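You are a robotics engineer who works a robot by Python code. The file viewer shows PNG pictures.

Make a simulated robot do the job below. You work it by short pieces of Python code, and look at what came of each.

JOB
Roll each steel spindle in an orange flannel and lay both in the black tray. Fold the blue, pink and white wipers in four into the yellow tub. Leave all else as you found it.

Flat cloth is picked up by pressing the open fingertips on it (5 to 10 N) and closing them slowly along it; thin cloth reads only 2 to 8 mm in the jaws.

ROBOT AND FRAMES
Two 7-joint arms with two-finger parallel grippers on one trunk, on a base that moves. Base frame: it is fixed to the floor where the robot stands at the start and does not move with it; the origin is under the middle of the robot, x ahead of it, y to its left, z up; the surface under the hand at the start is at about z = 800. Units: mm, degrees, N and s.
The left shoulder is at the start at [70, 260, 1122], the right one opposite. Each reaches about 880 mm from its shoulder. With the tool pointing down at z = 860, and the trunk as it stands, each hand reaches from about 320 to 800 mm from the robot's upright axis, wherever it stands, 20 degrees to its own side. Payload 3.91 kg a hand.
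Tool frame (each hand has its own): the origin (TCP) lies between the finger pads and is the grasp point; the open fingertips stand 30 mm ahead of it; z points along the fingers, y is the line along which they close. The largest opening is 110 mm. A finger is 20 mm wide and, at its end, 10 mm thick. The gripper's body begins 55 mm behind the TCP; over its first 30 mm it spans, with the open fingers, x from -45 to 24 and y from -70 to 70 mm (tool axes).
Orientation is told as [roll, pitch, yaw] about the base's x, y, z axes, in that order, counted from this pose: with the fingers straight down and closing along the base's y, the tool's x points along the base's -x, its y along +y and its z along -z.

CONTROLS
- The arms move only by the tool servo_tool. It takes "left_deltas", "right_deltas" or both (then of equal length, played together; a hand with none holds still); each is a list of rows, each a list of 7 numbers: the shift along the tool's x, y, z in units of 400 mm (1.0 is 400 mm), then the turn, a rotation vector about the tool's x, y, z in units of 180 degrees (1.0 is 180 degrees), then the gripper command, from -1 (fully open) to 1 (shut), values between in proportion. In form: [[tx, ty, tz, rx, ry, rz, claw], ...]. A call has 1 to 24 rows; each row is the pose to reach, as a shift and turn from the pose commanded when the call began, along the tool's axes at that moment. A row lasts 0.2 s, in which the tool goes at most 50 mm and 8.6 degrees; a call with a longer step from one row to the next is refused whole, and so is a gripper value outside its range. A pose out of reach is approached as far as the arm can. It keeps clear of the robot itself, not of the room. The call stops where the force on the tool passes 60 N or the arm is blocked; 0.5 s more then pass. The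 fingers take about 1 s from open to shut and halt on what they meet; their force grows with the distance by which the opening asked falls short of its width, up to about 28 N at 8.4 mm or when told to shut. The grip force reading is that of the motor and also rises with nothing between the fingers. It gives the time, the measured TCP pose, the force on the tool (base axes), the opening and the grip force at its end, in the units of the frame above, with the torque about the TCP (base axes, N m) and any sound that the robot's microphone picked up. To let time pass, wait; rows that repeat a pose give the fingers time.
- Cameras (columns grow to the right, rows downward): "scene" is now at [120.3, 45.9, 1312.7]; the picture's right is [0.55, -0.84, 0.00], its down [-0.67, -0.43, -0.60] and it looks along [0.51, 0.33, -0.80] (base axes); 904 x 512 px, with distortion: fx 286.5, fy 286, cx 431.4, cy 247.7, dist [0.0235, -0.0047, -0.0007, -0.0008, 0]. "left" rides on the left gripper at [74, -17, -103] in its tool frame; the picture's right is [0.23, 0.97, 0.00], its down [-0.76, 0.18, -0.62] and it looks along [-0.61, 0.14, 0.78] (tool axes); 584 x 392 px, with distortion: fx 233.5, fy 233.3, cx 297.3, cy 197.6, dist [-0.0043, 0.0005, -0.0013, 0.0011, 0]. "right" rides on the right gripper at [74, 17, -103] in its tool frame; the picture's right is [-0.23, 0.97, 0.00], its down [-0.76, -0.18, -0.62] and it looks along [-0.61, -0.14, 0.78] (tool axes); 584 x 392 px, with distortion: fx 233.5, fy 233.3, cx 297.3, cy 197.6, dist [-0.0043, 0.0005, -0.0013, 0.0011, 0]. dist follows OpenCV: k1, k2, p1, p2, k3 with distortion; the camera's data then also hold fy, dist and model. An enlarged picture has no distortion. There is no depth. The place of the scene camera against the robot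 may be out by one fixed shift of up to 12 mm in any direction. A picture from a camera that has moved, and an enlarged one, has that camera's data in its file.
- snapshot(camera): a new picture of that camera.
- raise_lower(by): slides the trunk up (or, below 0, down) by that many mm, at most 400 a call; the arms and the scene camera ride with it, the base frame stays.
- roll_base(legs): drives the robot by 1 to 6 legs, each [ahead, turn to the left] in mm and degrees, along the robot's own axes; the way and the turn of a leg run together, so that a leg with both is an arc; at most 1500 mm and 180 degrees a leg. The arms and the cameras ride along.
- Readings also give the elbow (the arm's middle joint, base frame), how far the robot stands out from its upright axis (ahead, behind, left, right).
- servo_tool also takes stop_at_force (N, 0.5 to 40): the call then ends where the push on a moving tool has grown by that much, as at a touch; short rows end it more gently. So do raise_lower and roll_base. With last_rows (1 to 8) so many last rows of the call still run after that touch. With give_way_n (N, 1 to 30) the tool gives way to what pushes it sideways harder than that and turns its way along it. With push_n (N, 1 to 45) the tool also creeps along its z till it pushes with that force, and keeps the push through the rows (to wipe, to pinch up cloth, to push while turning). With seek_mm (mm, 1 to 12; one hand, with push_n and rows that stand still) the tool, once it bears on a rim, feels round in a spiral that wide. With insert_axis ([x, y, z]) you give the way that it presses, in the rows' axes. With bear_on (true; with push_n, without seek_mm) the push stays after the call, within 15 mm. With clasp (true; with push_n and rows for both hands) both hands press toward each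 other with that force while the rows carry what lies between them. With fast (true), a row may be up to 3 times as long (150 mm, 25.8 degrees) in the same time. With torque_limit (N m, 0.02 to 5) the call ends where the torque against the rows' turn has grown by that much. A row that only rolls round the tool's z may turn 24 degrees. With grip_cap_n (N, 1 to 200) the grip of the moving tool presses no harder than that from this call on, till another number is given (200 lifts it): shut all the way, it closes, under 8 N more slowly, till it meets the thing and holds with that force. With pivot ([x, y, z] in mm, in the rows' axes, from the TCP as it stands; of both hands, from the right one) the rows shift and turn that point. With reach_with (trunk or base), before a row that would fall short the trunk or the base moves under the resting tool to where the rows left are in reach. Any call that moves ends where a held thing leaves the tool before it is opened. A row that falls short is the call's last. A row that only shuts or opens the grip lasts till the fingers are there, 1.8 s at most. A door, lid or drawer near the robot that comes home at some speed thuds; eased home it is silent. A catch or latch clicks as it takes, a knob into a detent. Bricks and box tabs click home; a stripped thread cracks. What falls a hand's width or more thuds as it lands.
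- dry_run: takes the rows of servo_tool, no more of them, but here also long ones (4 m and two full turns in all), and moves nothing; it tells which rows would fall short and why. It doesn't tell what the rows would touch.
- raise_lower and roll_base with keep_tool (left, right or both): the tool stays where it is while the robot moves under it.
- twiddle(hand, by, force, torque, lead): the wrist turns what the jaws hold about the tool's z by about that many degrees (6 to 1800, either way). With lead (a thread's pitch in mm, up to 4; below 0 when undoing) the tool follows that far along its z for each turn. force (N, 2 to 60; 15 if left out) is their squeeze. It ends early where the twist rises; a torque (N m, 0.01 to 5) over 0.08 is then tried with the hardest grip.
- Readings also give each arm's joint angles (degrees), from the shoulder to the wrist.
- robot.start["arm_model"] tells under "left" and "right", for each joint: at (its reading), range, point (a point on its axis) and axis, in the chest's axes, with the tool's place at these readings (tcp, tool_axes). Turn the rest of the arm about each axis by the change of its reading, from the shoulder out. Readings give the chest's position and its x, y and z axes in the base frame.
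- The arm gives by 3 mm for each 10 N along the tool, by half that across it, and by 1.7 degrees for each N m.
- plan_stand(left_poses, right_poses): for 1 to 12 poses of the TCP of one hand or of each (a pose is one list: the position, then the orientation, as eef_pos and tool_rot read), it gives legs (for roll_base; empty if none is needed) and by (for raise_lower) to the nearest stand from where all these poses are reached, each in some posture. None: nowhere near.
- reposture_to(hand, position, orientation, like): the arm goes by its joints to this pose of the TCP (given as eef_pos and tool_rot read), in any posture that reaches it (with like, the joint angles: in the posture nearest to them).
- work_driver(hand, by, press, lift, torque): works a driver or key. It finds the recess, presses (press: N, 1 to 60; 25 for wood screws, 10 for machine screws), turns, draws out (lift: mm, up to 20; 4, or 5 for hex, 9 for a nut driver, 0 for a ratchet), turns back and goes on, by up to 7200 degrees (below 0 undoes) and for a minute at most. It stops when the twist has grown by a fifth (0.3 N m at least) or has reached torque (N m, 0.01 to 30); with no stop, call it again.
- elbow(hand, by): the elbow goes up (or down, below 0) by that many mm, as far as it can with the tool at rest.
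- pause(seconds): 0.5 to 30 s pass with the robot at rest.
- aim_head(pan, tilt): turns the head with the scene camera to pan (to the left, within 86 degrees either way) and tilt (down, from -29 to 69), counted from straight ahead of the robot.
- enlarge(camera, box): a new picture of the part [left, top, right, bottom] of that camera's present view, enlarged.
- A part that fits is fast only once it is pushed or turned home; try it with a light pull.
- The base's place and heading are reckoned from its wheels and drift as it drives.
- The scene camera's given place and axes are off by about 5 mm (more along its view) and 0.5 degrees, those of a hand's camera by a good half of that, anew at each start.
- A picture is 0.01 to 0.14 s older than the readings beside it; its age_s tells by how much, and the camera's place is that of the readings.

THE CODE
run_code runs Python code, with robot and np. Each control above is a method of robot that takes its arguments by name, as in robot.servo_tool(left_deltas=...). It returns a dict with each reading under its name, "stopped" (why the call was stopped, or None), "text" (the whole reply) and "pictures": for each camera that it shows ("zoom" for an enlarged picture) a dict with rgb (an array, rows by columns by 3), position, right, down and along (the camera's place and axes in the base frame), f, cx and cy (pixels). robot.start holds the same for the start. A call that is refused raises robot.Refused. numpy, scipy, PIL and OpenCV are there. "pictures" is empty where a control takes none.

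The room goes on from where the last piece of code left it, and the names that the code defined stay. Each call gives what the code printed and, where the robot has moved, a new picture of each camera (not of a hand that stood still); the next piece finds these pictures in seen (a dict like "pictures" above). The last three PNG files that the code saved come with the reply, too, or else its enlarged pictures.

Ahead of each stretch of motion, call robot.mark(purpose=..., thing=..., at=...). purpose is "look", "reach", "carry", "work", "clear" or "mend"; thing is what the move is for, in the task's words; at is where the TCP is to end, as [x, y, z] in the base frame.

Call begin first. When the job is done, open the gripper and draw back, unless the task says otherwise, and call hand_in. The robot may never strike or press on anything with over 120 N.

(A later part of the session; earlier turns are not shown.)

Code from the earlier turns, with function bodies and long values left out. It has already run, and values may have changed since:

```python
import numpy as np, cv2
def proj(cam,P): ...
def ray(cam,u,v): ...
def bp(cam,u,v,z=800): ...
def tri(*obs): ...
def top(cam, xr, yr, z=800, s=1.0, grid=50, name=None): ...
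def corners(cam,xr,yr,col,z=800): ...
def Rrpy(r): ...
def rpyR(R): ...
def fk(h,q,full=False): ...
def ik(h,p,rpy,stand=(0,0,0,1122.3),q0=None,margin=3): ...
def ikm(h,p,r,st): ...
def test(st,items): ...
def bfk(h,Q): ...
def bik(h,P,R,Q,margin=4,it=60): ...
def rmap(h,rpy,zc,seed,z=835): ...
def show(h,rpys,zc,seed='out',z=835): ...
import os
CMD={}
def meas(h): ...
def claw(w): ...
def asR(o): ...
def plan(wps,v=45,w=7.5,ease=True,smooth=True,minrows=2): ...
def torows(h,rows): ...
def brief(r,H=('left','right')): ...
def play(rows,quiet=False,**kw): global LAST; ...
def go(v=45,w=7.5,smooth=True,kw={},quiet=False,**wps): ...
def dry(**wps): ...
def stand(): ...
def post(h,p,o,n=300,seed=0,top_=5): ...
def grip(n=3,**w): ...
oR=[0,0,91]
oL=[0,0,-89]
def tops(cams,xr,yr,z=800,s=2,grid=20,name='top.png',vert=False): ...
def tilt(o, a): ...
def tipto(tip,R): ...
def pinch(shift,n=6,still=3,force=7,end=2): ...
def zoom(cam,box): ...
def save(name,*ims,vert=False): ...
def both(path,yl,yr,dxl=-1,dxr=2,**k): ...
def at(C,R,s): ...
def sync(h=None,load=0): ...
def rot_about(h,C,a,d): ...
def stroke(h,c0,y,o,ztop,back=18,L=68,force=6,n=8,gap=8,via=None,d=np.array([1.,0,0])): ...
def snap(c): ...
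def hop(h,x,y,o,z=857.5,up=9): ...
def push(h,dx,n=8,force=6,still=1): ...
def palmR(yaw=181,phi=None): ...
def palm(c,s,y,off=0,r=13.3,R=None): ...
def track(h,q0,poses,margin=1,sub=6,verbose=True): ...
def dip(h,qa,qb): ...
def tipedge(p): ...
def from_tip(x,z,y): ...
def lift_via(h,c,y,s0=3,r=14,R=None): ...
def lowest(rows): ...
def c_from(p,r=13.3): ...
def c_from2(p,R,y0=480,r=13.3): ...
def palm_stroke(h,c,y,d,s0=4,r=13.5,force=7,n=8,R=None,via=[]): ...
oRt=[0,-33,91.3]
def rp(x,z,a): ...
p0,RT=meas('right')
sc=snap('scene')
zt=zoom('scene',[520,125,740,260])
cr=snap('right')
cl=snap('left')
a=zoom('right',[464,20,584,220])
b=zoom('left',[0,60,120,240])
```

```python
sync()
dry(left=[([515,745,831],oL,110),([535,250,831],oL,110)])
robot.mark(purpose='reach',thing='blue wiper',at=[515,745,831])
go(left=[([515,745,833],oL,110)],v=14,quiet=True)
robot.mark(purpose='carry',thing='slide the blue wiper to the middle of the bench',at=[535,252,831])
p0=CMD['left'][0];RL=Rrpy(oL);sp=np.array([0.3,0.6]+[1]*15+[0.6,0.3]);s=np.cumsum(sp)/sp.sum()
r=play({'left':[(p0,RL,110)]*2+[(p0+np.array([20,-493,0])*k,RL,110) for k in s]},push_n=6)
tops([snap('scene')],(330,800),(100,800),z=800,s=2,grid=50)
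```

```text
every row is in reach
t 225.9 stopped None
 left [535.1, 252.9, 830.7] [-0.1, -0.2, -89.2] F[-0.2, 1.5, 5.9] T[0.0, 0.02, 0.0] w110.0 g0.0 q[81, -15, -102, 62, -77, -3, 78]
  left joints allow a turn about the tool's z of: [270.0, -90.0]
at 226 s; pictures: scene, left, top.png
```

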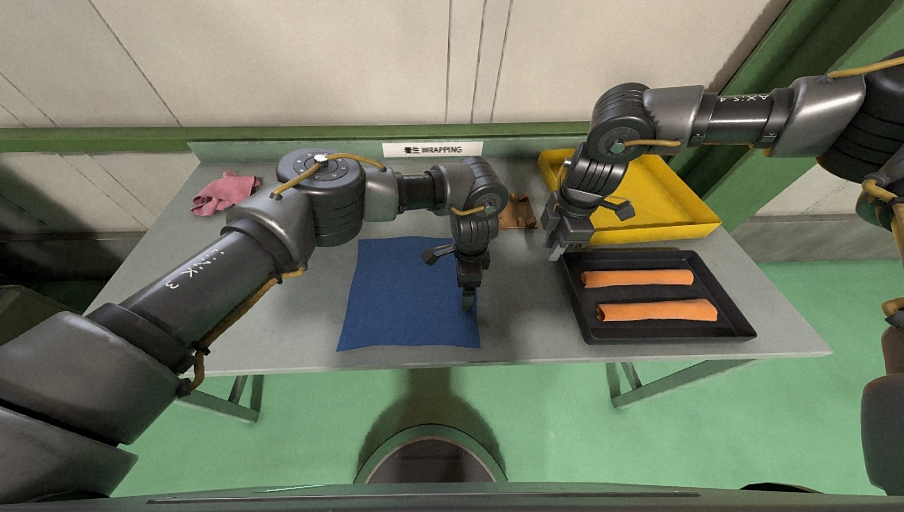

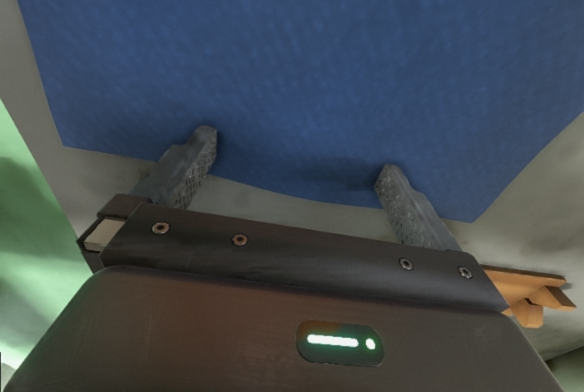

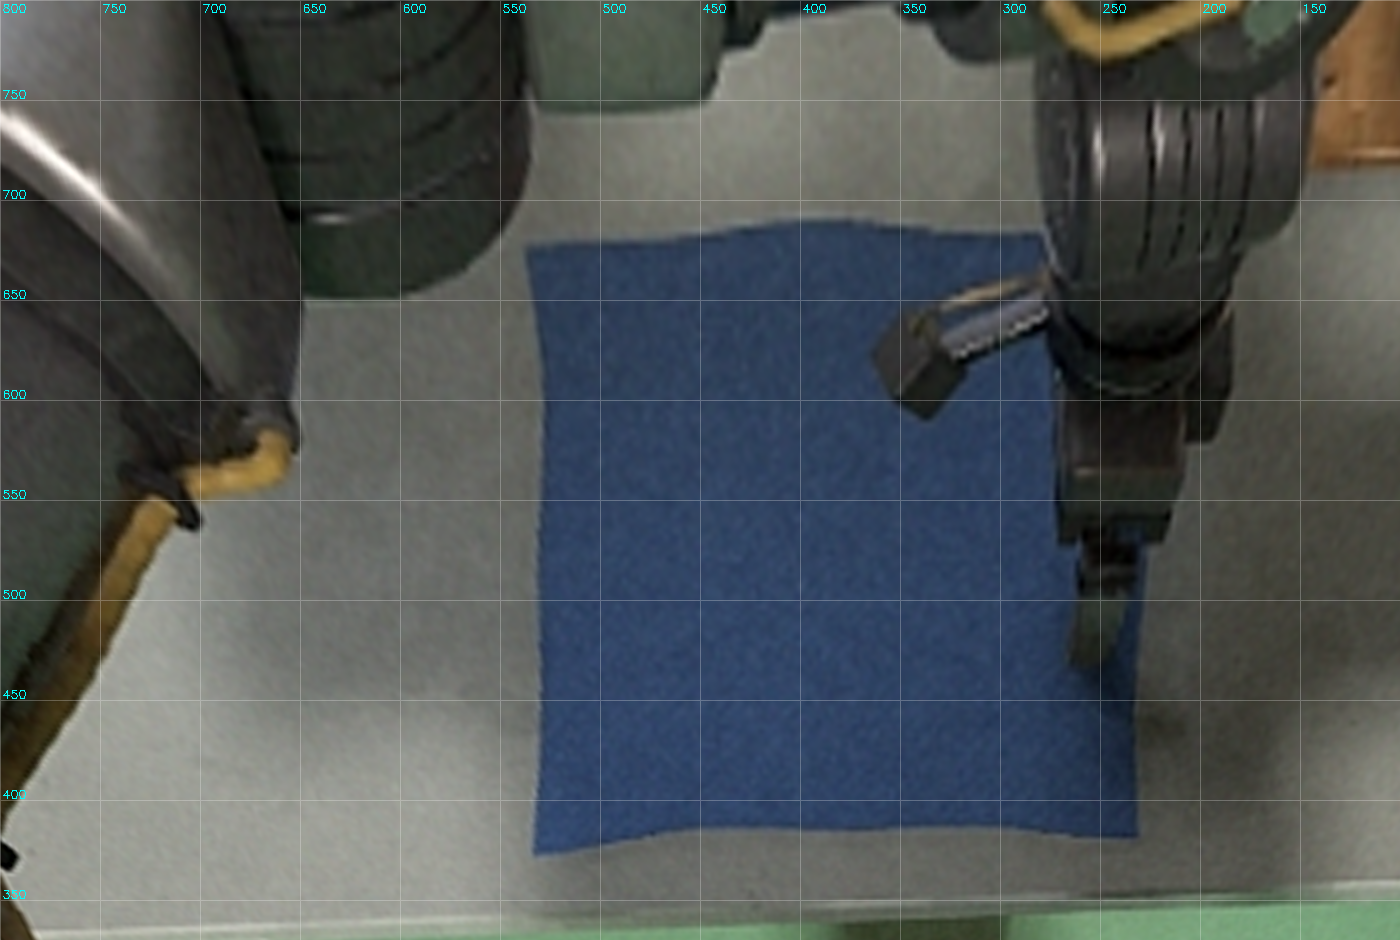

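```python
sync()
oL=[0,0,-89];oR=[0,0,91]
dry(left=[([665,482,865],oL,22),([665,482,831],oL,22),([535,482,915],oL,0),([412,482,835],oL,0),([378,482,834],oL,0)],right=[([670,282,865],oR,22),([670,282,831],oR,22),([540,282,915],oR,0),([417,282,835],oR,0),([383,282,834],oR,0)])
robot.mark(purpose='reach',thing='far edge of the blue wiper',at=[668,482,831])
go(left=[([537,258,848],oL,105),([610,400,875],oL,55),([666,482,862],oL,22)],right=[([565,72,928],oR,24),([620,150,905],oR,22),([671,282,862],oR,22)],v=[10,35,30])
tops([snap('left'),snap('right')],(560,740),(200,560),z=800,s=2)
```

```text
every row is in reach
t 228.9 stopped None
 left [665.1, 481.6, 862.2] [0.0, 0.0, -88.9] F[-0.1, -0.2, 0.2] T[0.01, -0.01, -0.01] w21.6 g0.1 q[91, 8, -116, 61, -68, 13, 56]
 right [671.1, 282.1, 861.8] [0.0, 0.0, 91.3] F[-0.4, -0.2, -0.3] T[0.02, -0.05, -0.01] w22.1 g0.1 q[89, -7, -118, 46, -68, 19, 55]
  left joints allow a turn about the tool's z of: [250.0, -120.0] | right joints allow a turn about the tool's z of: [130.0, -250.0]
at 229 s; pictures: scene, right, left, top.png
```

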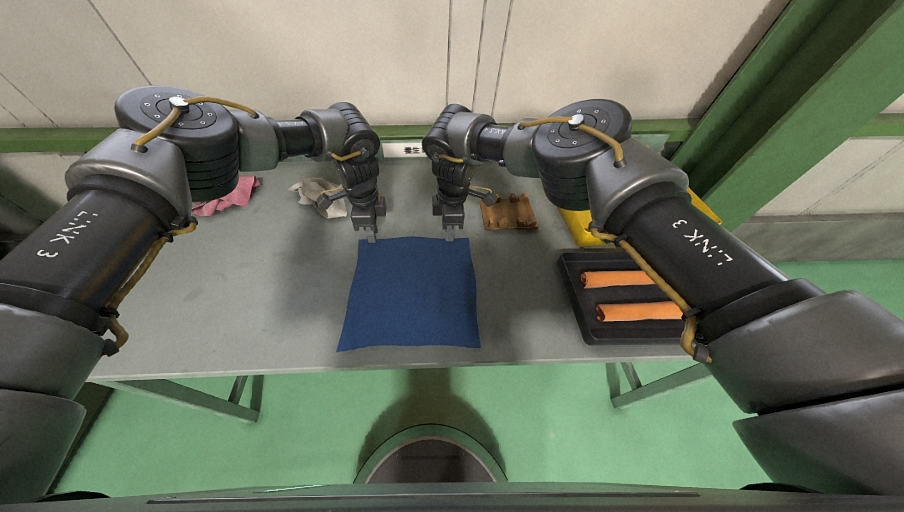

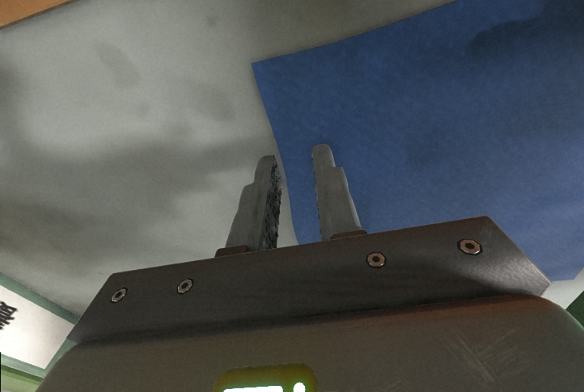

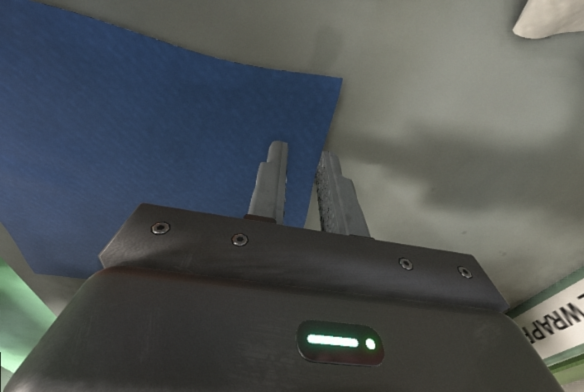

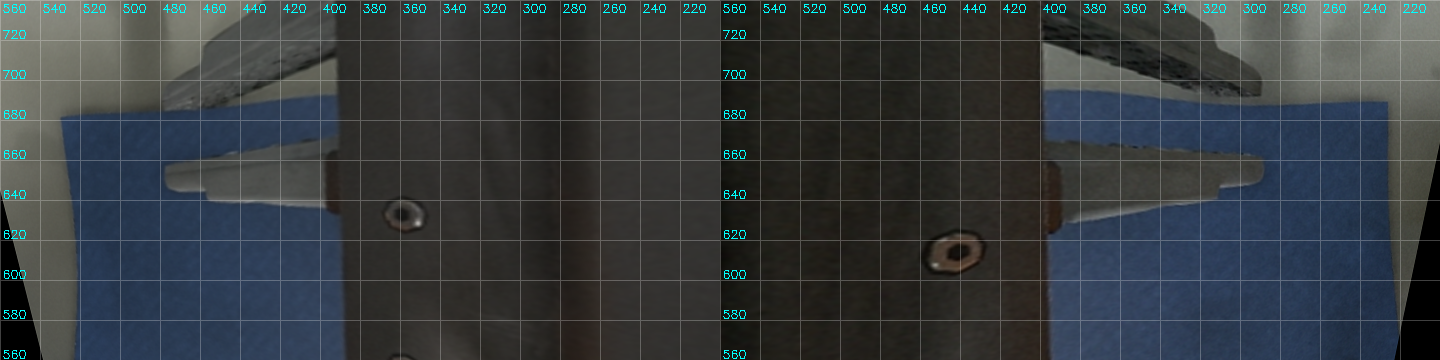

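```python
sync()
go(left=[([668,482,834],oL,22)],right=[([671,282,834],oR,22)],v=14,quiet=True)
robot.mark(purpose='work',thing='pinch the far edge of the blue wiper',at=[660,482,831])
r=pinch({'left':[-8,0,0],'right':[-8,0,0]},n=5,still=2,end=2)
a=zoom('left',[200,40,400,200]);b=zoom('right',[190,40,390,200]);save('a.png',a,b)
if r['left_gripper_width']>0.7 and r['right_gripper_width']>0.7:
    robot.mark(purpose='work',thing='fold the blue wiper in half',at=[418,480,842])
    arc=[(652,830),(620,868),(570,888),(510,884),(455,855),(424,820)]
    r=go(left=[([x-2,481,z+30],oL,0) for x,z in arc],right=[([x+3,281,z+30],oR,0) for x,z in arc],v=[16,24,28,28,24,16])
    tops([snap('left'),snap('right'),zoom('scene',[310,230,510,370])],(340,600),(200,560),z=803,s=1.6)
```

```text
t 232.1 stopped None
 left [660.6, 482.5, 830.6] [0.2, -0.1, -88.8] F[1.6, -0.4, 6.3] T[0.0, -0.03, 0.0] w1.8 g1.8 q[88, 8, -116, 59, -65, 11, 56]
 right [664.2, 282.1, 831.6] [-0.6, -0.1, 90.8] F[1.3, -0.8, 6.7] T[0.07, -0.06, 0.01] w0.0 g22.1 q[86, -6, -118, 46, -66, 16, 56]
  left joints allow a turn about the tool's z of: [240.0, -130.0] | right joints allow a turn about the tool's z of: [140.0, -250.0]
at 232 s; pictures: scene, right, left, a.png
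```

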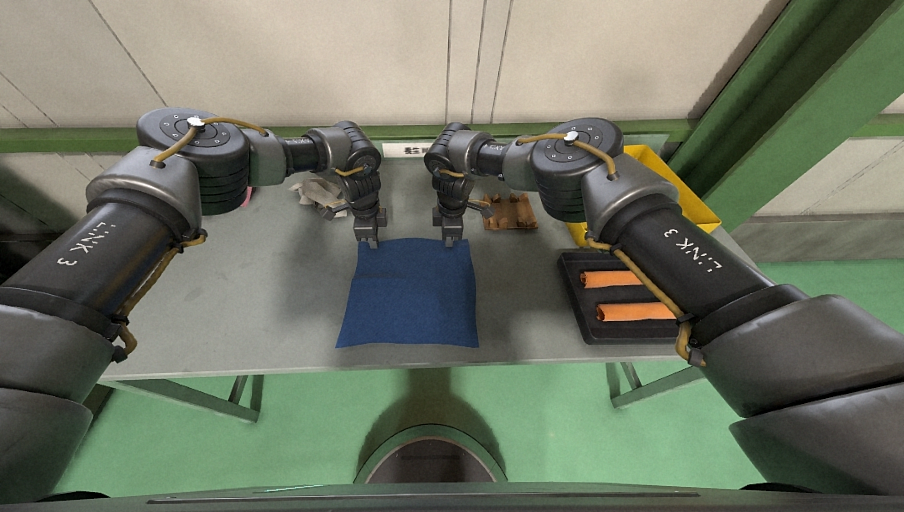

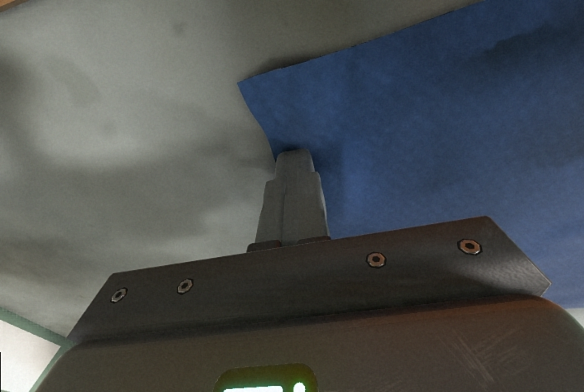

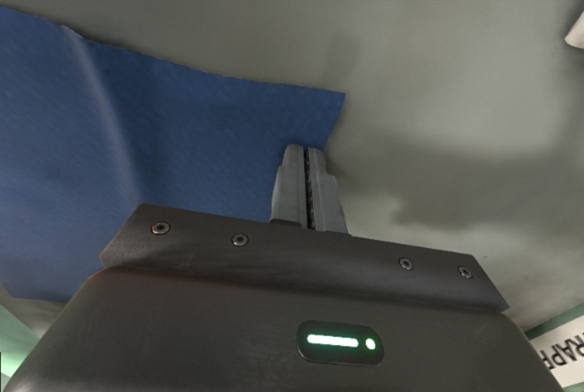

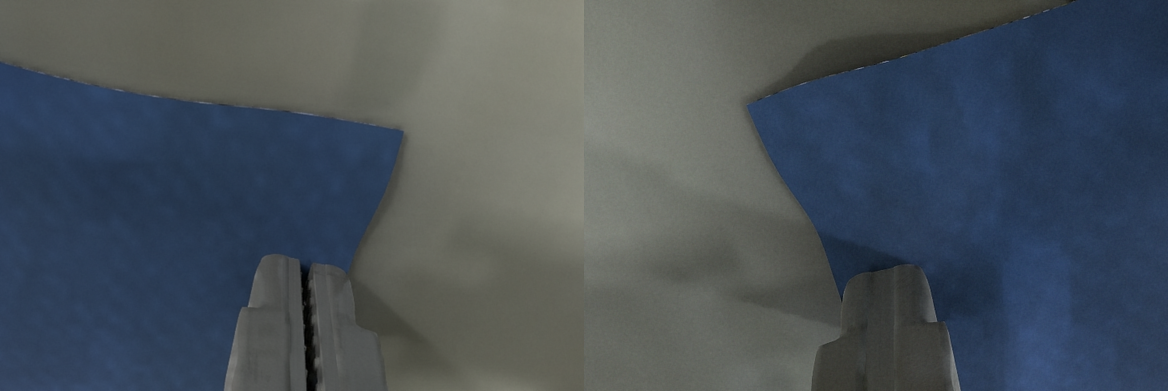

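```python
r=robot.snapshot(camera='left');print({k:r[k] for k in r if 'grip' in k})
tops([snap('left'),snap('right')],(600,720),(200,560),z=800,s=2.2)
save('a.png',zoom('left',[260,110,360,180]),zoom('right',[240,110,340,180]))
```

```text
{}
at 232 s; pictures: top.png, a.png
```

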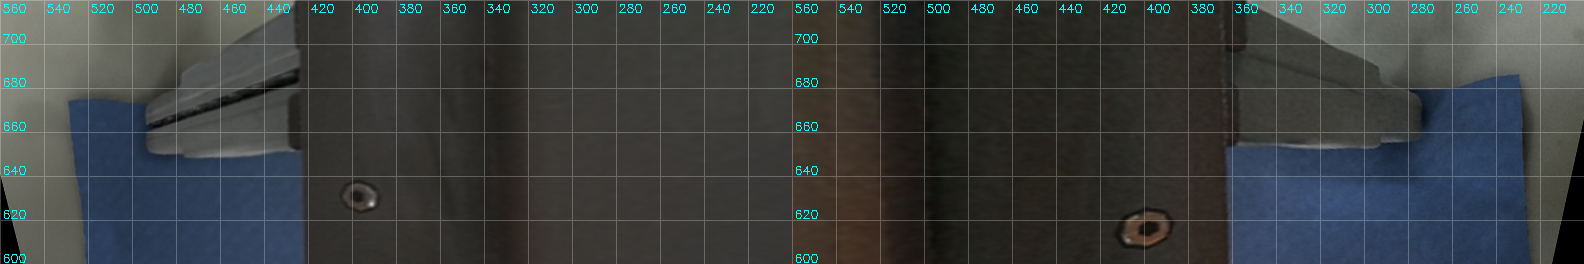

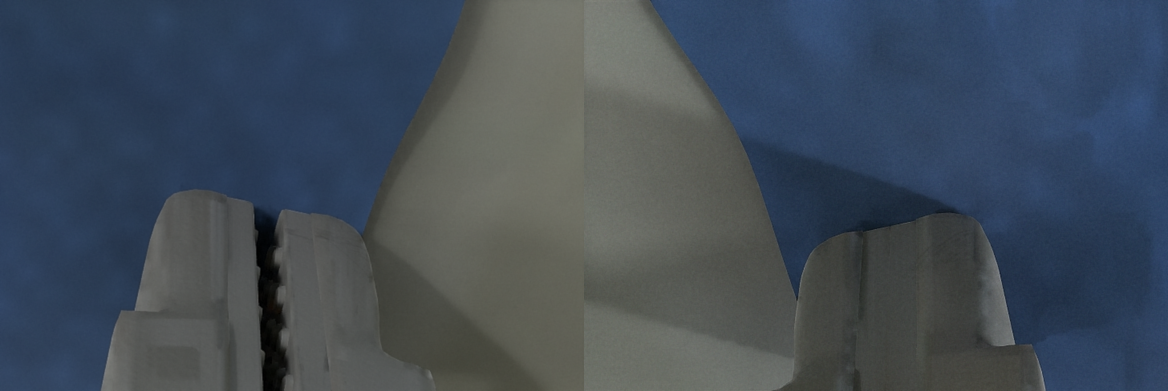

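```python
robot.mark(purpose='mend',thing='pinch the far edge of the blue wiper again',at=[652,482,831])
go(left=[([660,482,837],oL,0),([654,482,839],oL,34)],right=[([664,282,838],oR,0),([656,282,839],oR,34)],v=6,quiet=True)
tops([snap('left'),snap('right')],(600,720),(200,560),z=800,s=2.2)
tops([zoom('scene',[310,210,510,370])],(350,720),(200,560),z=800,s=2,name='b.png')
```

```text
at 233 s; pictures: scene, right, left, top.png, b.png
```

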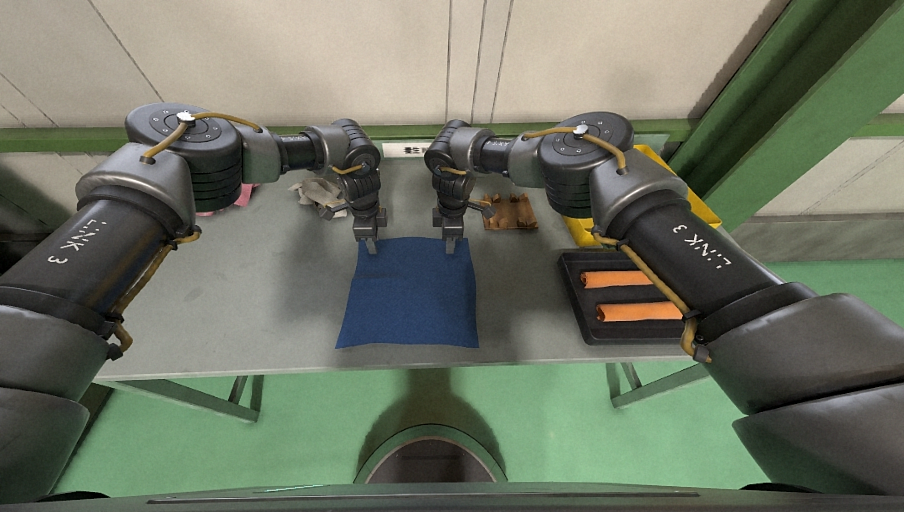

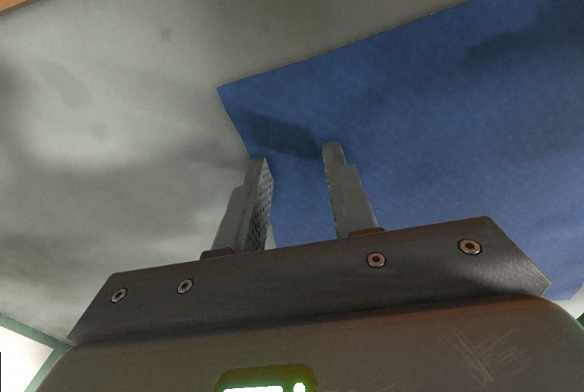

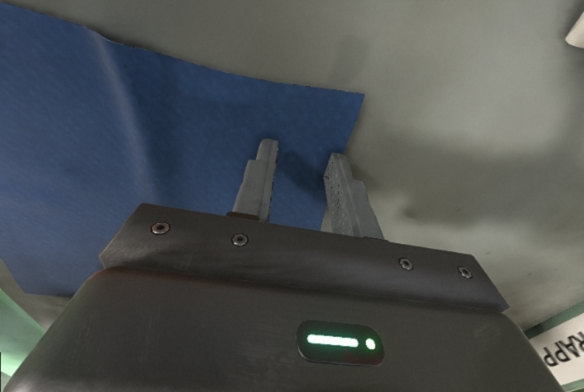

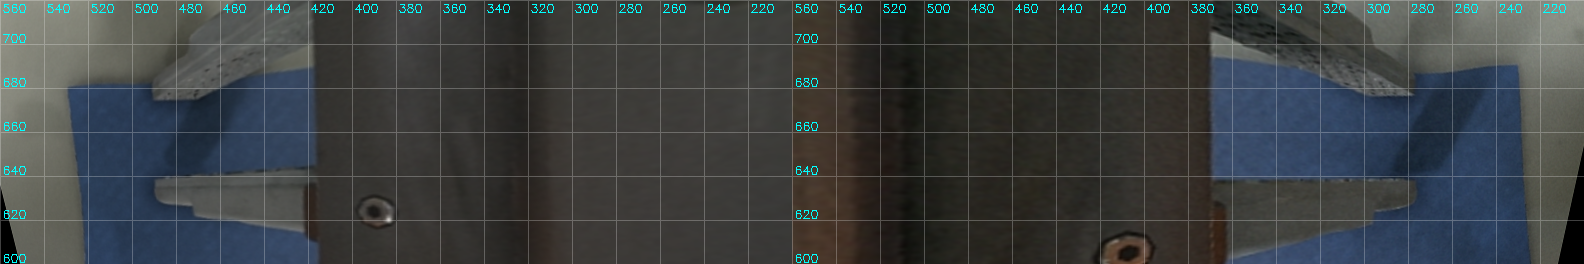

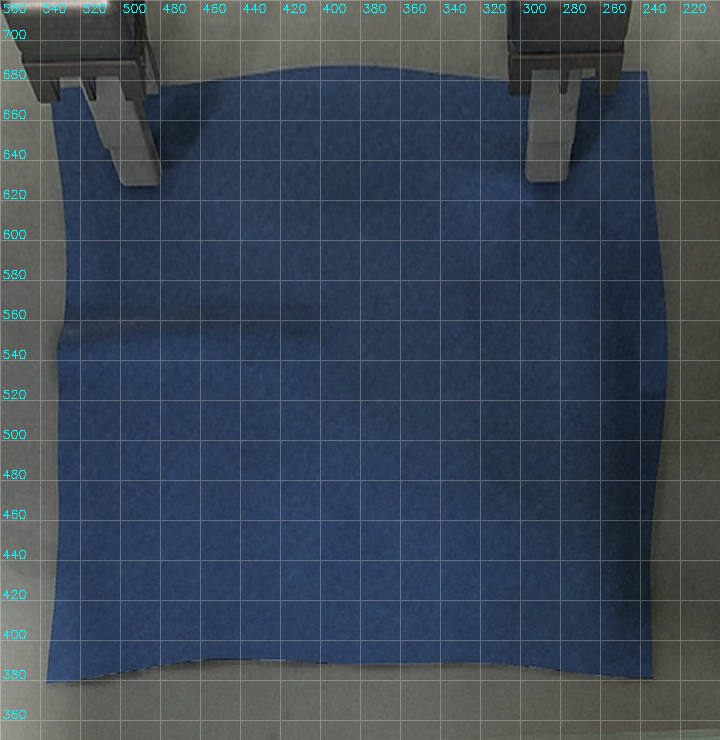

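```python
sync()
go(left=[([657,482,833],oL,34)],right=[([661,282,833],oR,34)],v=8,quiet=True)
r=pinch({'left':[-11,0,0],'right':[-11,0,0]},n=8,still=2,end=2,force=8)
a=zoom('left',[200,40,400,200]);b=zoom('right',[190,40,390,200]);save('a.png',a,b)
```

```text
t 236.9 stopped None
 left [646.2, 480.5, 830.6] [0.3, 0.0, -89.0] F[1.9, -1.8, 7.7] T[-0.06, -0.06, 0.0] w2.5 g7.3 q[88, 9, -115, 65, -66, 8, 58]
 right [651.3, 283.0, 831.5] [-0.4, 0.0, 91.3] F[1.4, 2.1, 8.1] T[0.04, -0.11, 0.0] w4.2 g4.5 q[86, -4, -116, 51, -67, 12, 58]
  left joints allow a turn about the tool's z of: [250.0, -120.0] | right joints allow a turn about the tool's z of: [130.0, -250.0]
at 237 s; pictures: scene, right, left, a.png
```

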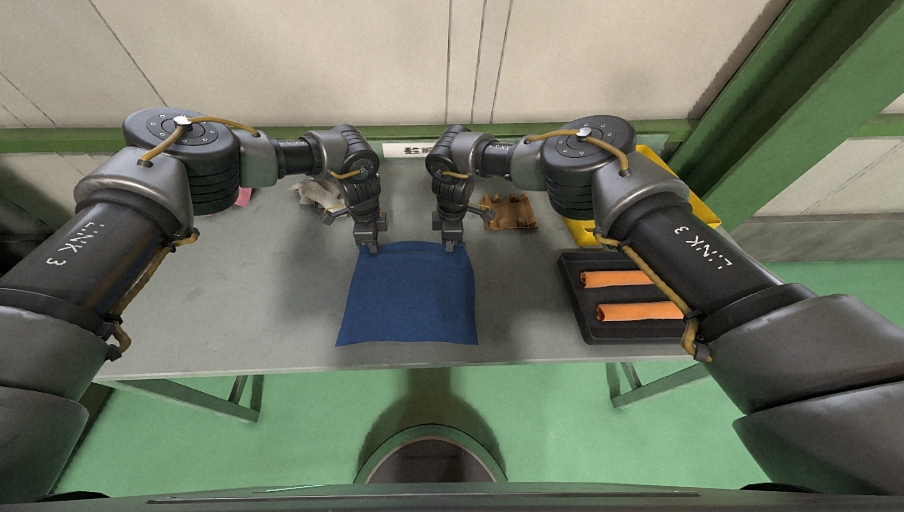

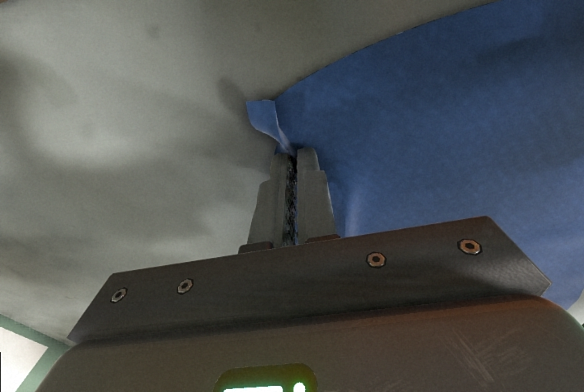

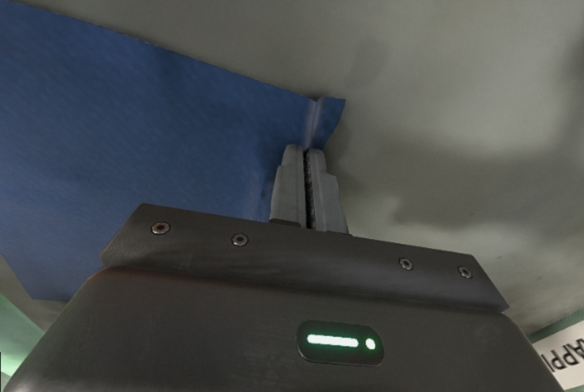

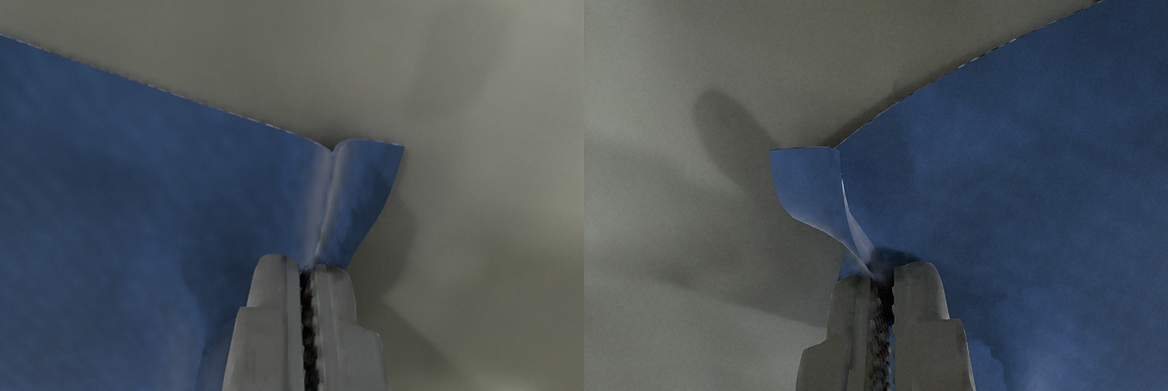

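```python
robot.mark(purpose='work',thing='fold the blue wiper in half',at=[436,481,842])
r=go(left=[([645,481,836],oL,0),([639,481,856],oL,0)],right=[([650,282,837],oR,0),([644,282,856],oR,0)],v=[3,12])
if r['left_gripper_width']>0.7 and r['right_gripper_width']>0.7:
    arc=[(612,862),(570,882),(515,878),(465,850),(444,824)]
    r=go(left=[([x-2,481,z+30],oL,0) for x,z in arc],right=[([x+2,281,z+30],oR,0) for x,z in arc],v=[22,26,26,24,16])
tops([snap('left'),snap('right'),zoom('scene',[310,230,510,370])],(340,600),(200,560),z=803,s=1.6)
```

```text
t 238.6 stopped None
 left [639.1, 481.5, 854.4] [-0.1, 0.1, -89.0] F[0.1, -2.4, -0.1] T[-0.1, 0.0, 0.0] w2.2 g6.4 q[90, 11, -113, 70, -68, 8, 61]
 right [643.7, 281.6, 854.8] [0.4, -0.2, 90.8] F[-0.1, 1.9, 0.2] T[0.16, 0.02, 0.0] w2.1 g27.6 q[89, -2, -113, 57, -70, 12, 61]
  left joints allow a turn about the tool's z of: [250.0, -120.0] | right joints allow a turn about the tool's z of: [120.0, -250.0]
t 241.5 stopped None
 left [441.9, 481.6, 853.9] [-0.4, -0.2, -89.0] F[0.2, -2.9, 0.1] T[-0.13, -0.01, 0.01] w2.2 g6.9 q[92, 20, -115, 121, -67, -10, 99]
 right [445.5, 280.9, 854.0] [0.4, -0.2, 90.8] F[0.1, 2.6, 0.5] T[0.18, 0.06, 0.0] w2.1 g27.8 q[90, 6, -111, 111, -70, -7, 104]
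  left joints allow a turn about the tool's z of: [270.0, -70.0] | right joints allow a turn about the tool's z of: [70.0, -280.0]
at 242 s; pictures: scene, right, left, top.png
```

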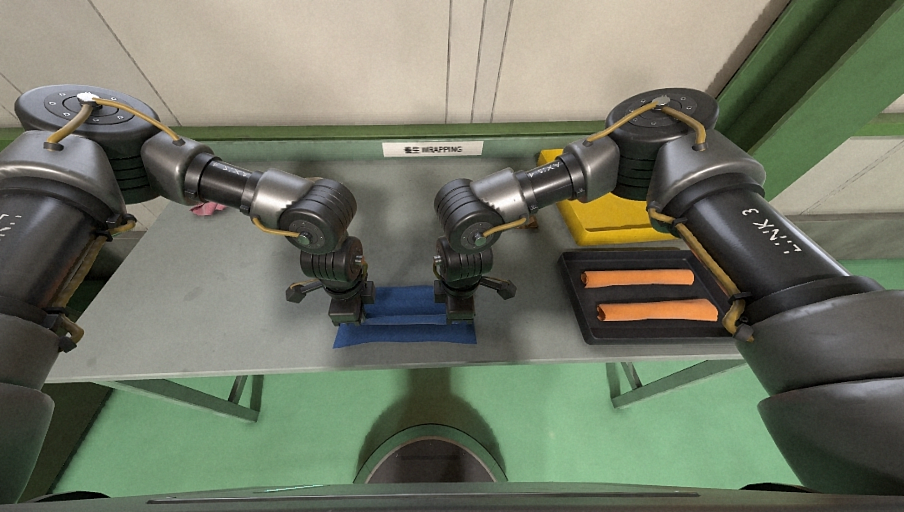

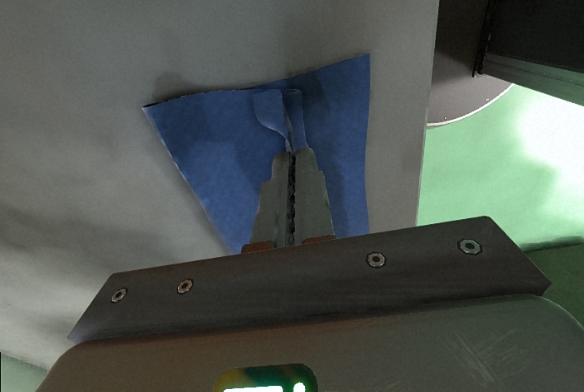

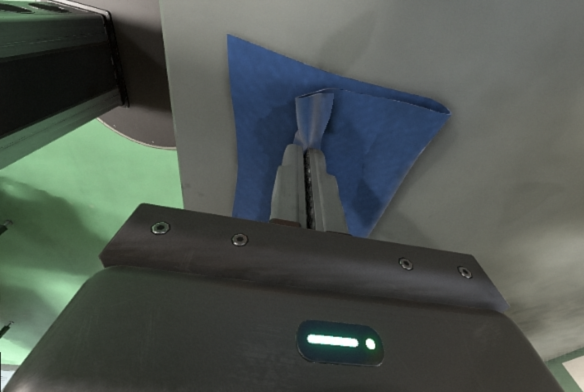

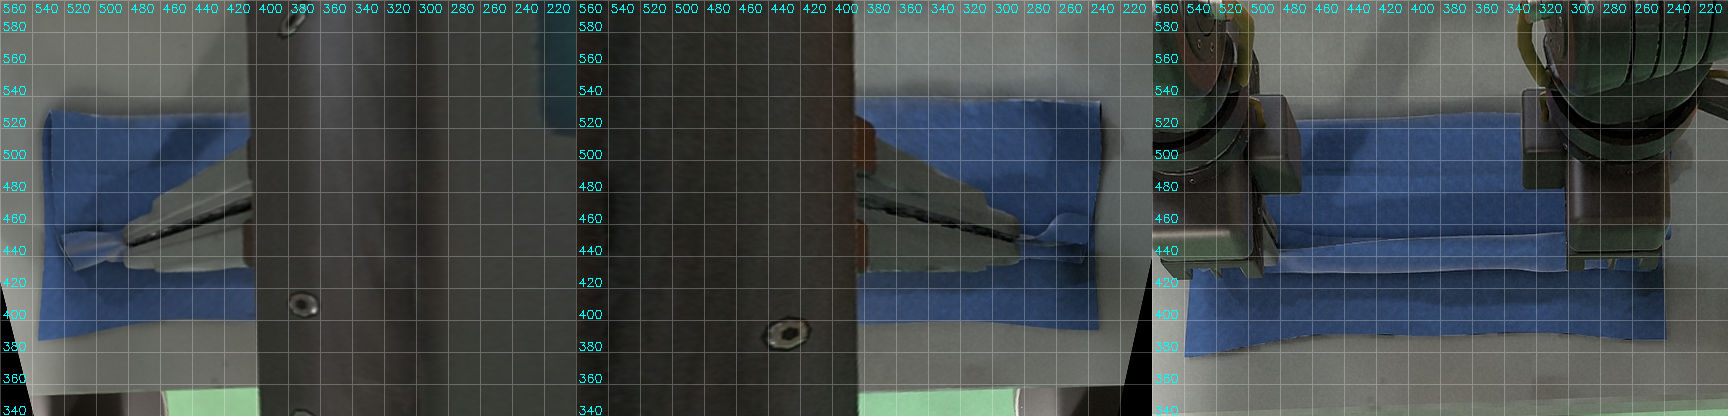

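```python
zl=zoom('left',[210,20,470,180]);zr=zoom('right',[125,30,385,190])
save('a.png',zl,zr)
save('b.png',zoom('left',[270,70,360,150]),zoom('right',[235,70,325,150]))
zs=zoom('scene',[325,275,485,360]);save('c.png',zs)
```

```text
at 242 s; pictures: a.png, b.png, c.png
```

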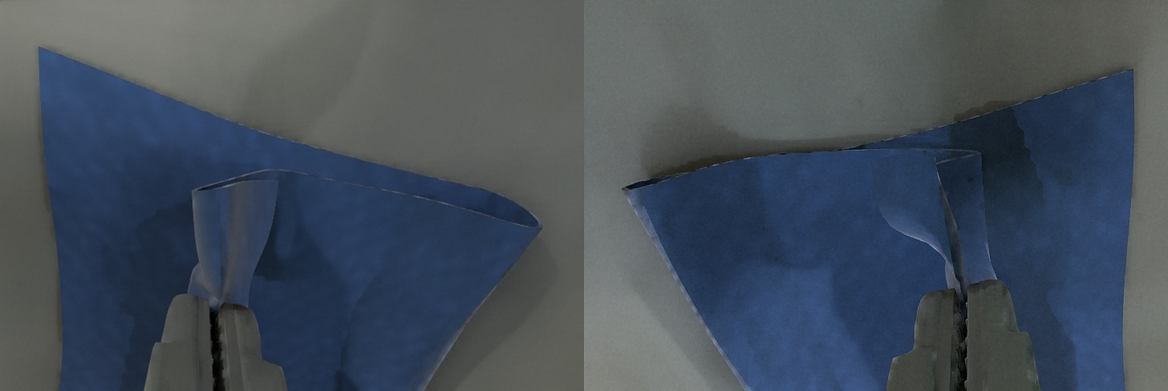

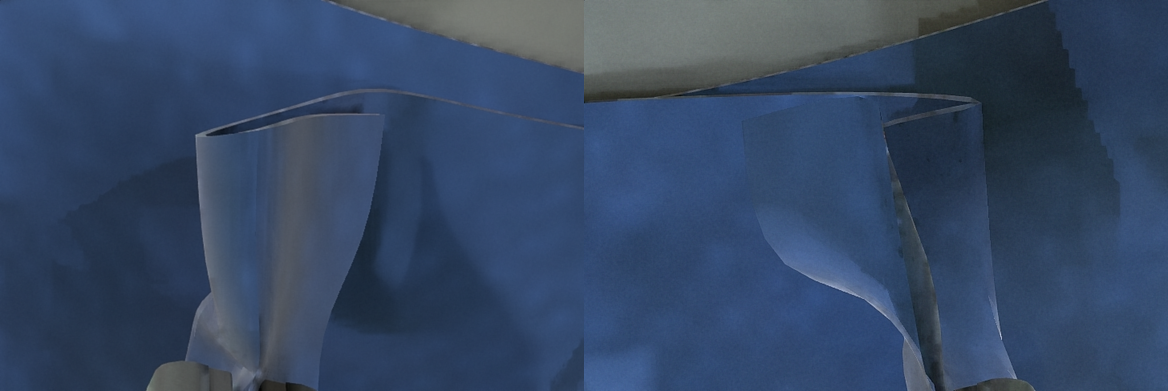

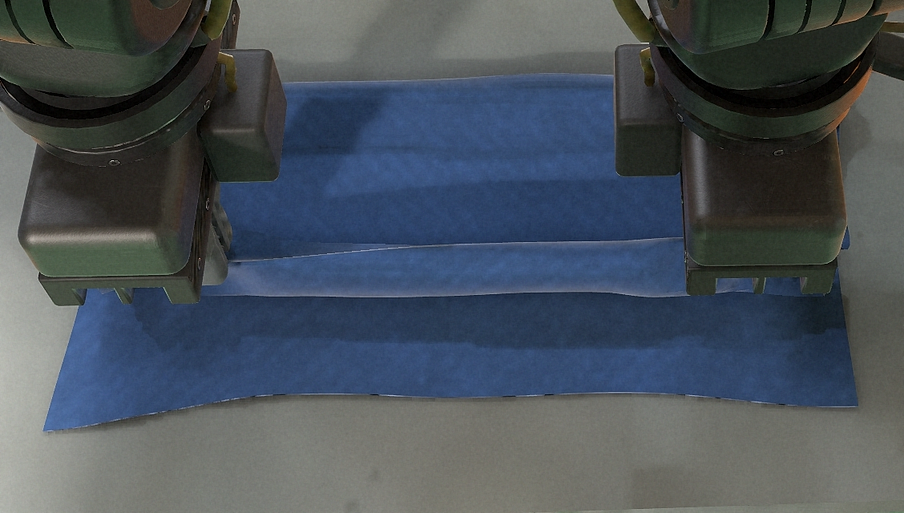

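```python
sync()
robot.mark(purpose='work',thing='lay the blue wiper edge on its other edge',at=[450,481,835])
go(left=[([449,480,835],oL,0)],right=[([452,282,836],oR,0)],v=7,quiet=True)
robot.mark(purpose='clear',thing='blue wiper edge',at=[400,481,860])
sw=[(0,0,6),(-3,-0.5,14),(-8,-1,20),(-22,-1,20),(-40,0,20),(-50,14,20),(-50,32,20)]
go(left=[([449+dx,480,835+dz],oL,g) for dx,dz,g in sw],right=[([452+dx,282,836+dz],oR,g) for dx,dz,g in sw],v=[3,3,5,9,10,12,14])
tops([snap('left'),snap('right'),zoom('scene',[310,230,510,370])],(340,600),(200,560),z=803,s=1.6)
save('a.png',zoom('left',[210,20,500,220]),zoom('right',[90,30,380,220]))
```

```text
t 246.5 stopped None
 left [399.0, 481.3, 866.7] [0.1, 0.1, -89.0] F[0.0, 0.0, 0.0] T[-0.01, 0.02, -0.01] w20.4 g0.0 q[93, 18, -114, 131, -70, -13, 110]
 right [402.0, 282.1, 868.3] [-0.1, 0.3, 91.1] F[0.0, -0.2, 0.2] T[0.03, 0.0, 0.0] w20.6 g0.1 q[94, 3, -113, 121, -69, -8, 115]
  left joints allow a turn about the tool's z of: [280.0, -60.0] | right joints allow a turn about the tool's z of: [50.0, -290.0]
at 247 s; pictures: scene, right, left, top.png, a.png
```

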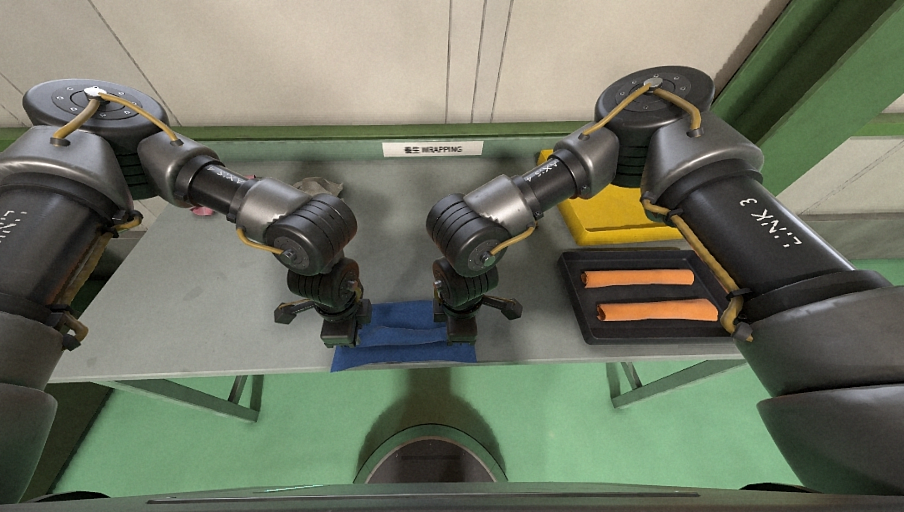

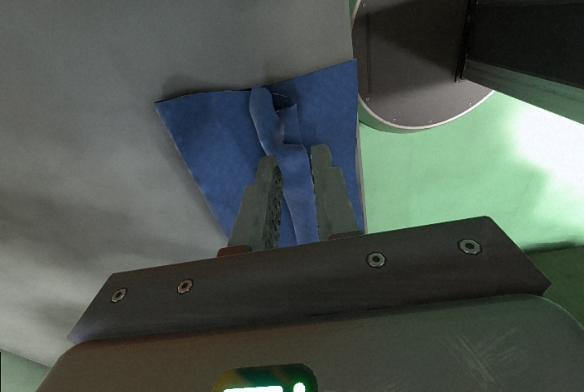

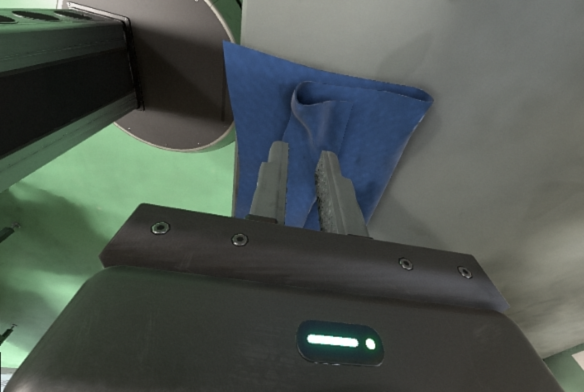

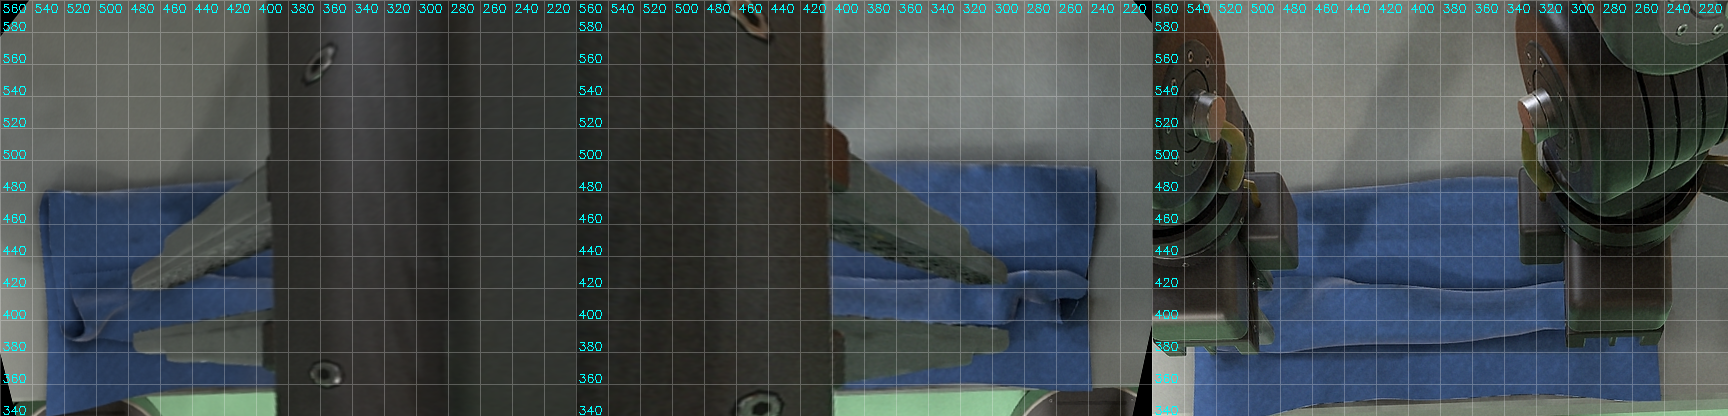

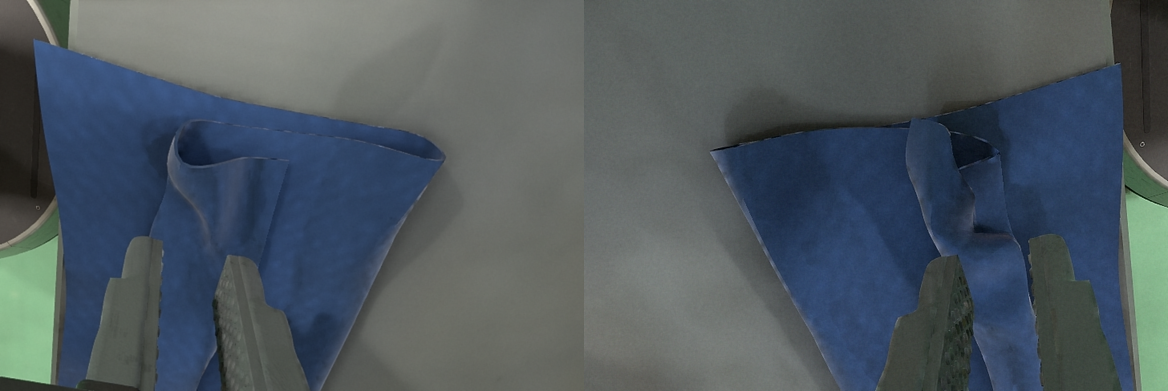

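```python
zs=zoom('scene',[325,290,485,380]);save('c.png',zs)
def enh(im): 
    g=im.astype(np.float32);return np.clip((g/255)**0.8*255*1.35,0,255).astype(np.uint8)
zl=zoom('left',[220,60,420,235]);zr=zoom('right',[190,60,390,250])
ims=[enh(top(c,(330,510),(220,550),z=812,s=3,grid=20,name='t.png')) for c in (zl,zr,zs)]
os.remove('t.png');save('a.png',*ims,vert=True)
```

```text
at 247 s; pictures: c.png, a.png
```

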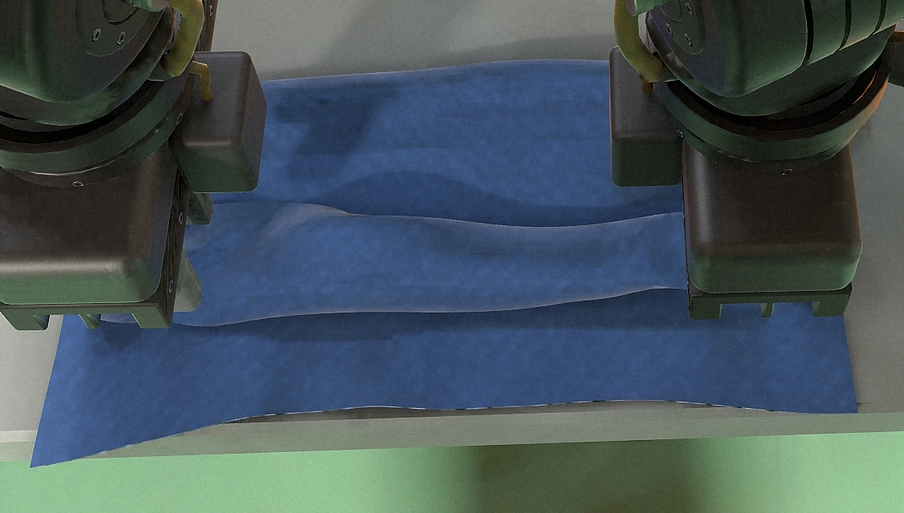

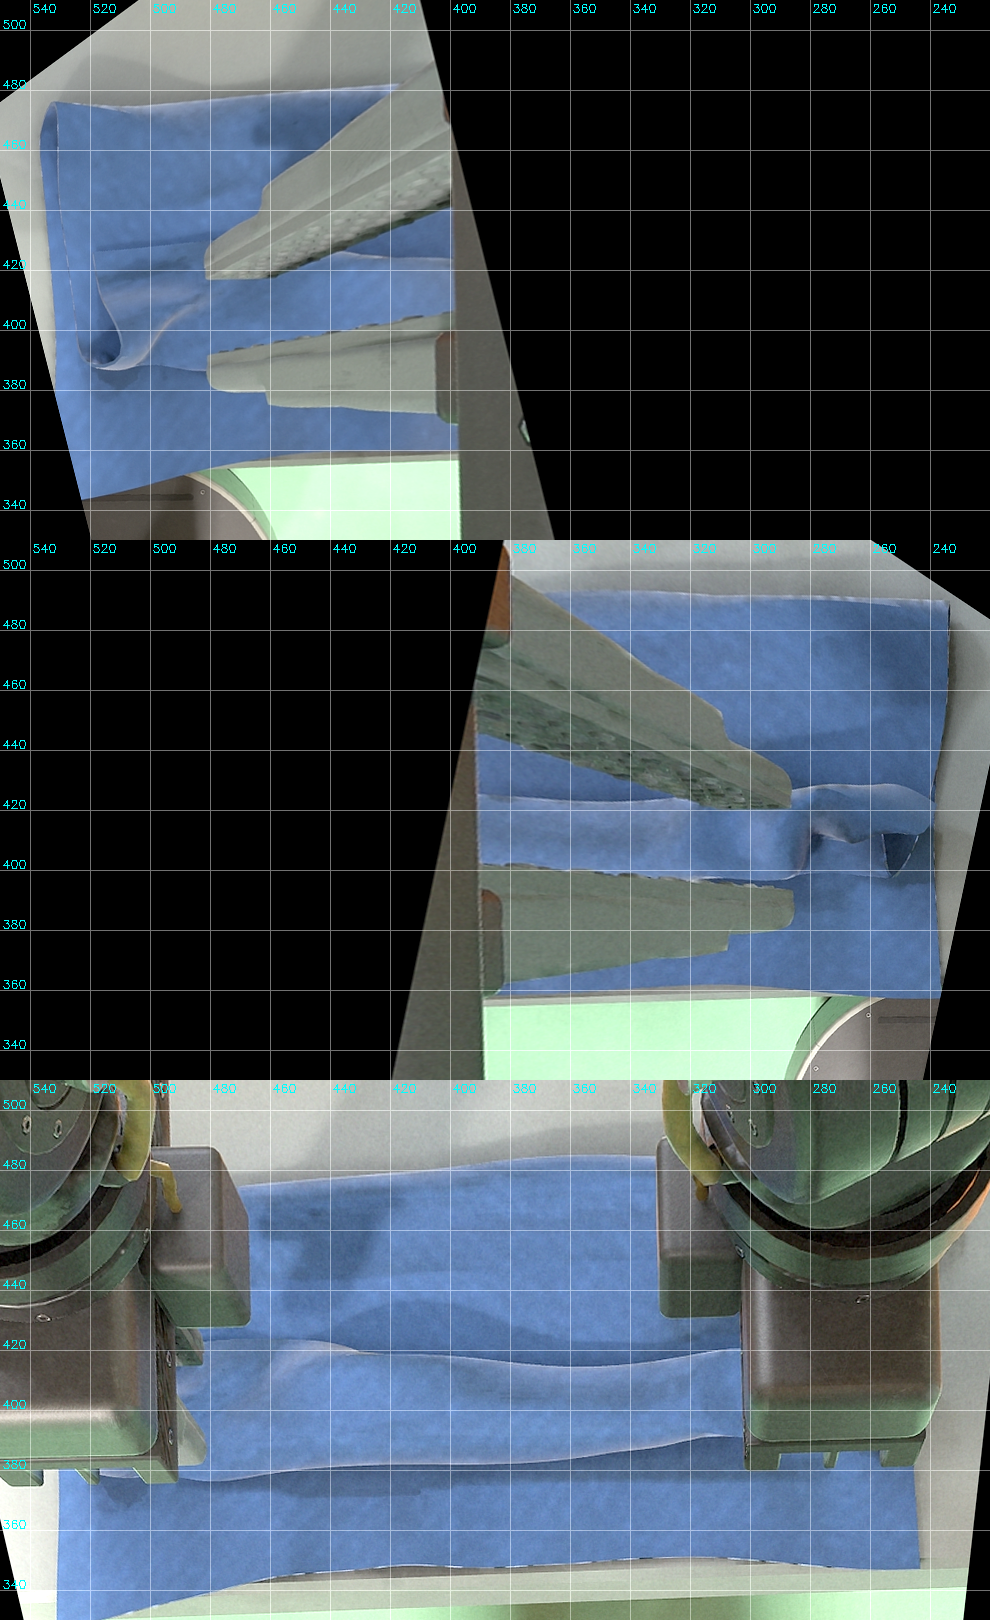

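```python
sync()
robot.mark(purpose='mend',thing='spread out the hem of the blue wiper',at=[457,475,832])
go(left=[([431,476,856],oL,14),([432,475,835],oL,14)],right=[([428,308,856],oR,14),([429,309,835],oR,14)],v=[16,10],quiet=True)
RL=Rrpy(oL);RR=Rrpy(oR);pl=CMD['left'][0];pr=CMD['right'][0]
s=[0,0,0,0.1,0.3,0.5,0.7,0.9,1]
r=play({'left':[(pl+[70*k,0,0],RL,14) for k in s],'right':[(pr+[68*k,0,0],RR,14) for k in s]},push_n=7)
save('a.png',zoom('left',[190,20,440,200]),zoom('right',[150,20,400,200]))
```

```text
t 250.4 stopped None
 left [500.9, 474.3, 832.0] [-0.2, 0.0, -89.1] F[-1.7, 0.0, 6.6] T[-0.02, 0.11, -0.01] w14.7 g0.7 q[89, 18, -115, 105, -66, -7, 86]
 right [495.2, 309.4, 833.5] [0.0, 0.2, 91.1] F[-1.1, 0.3, 4.4] T[-0.01, 0.09, 0.0] w14.7 g1.5 q[90, 1, -115, 95, -65, -2, 94]
  left joints allow a turn about the tool's z of: [260.0, -90.0] | right joints allow a turn about the tool's z of: [80.0, -280.0]
at 250 s; pictures: scene, right, left, a.png
```

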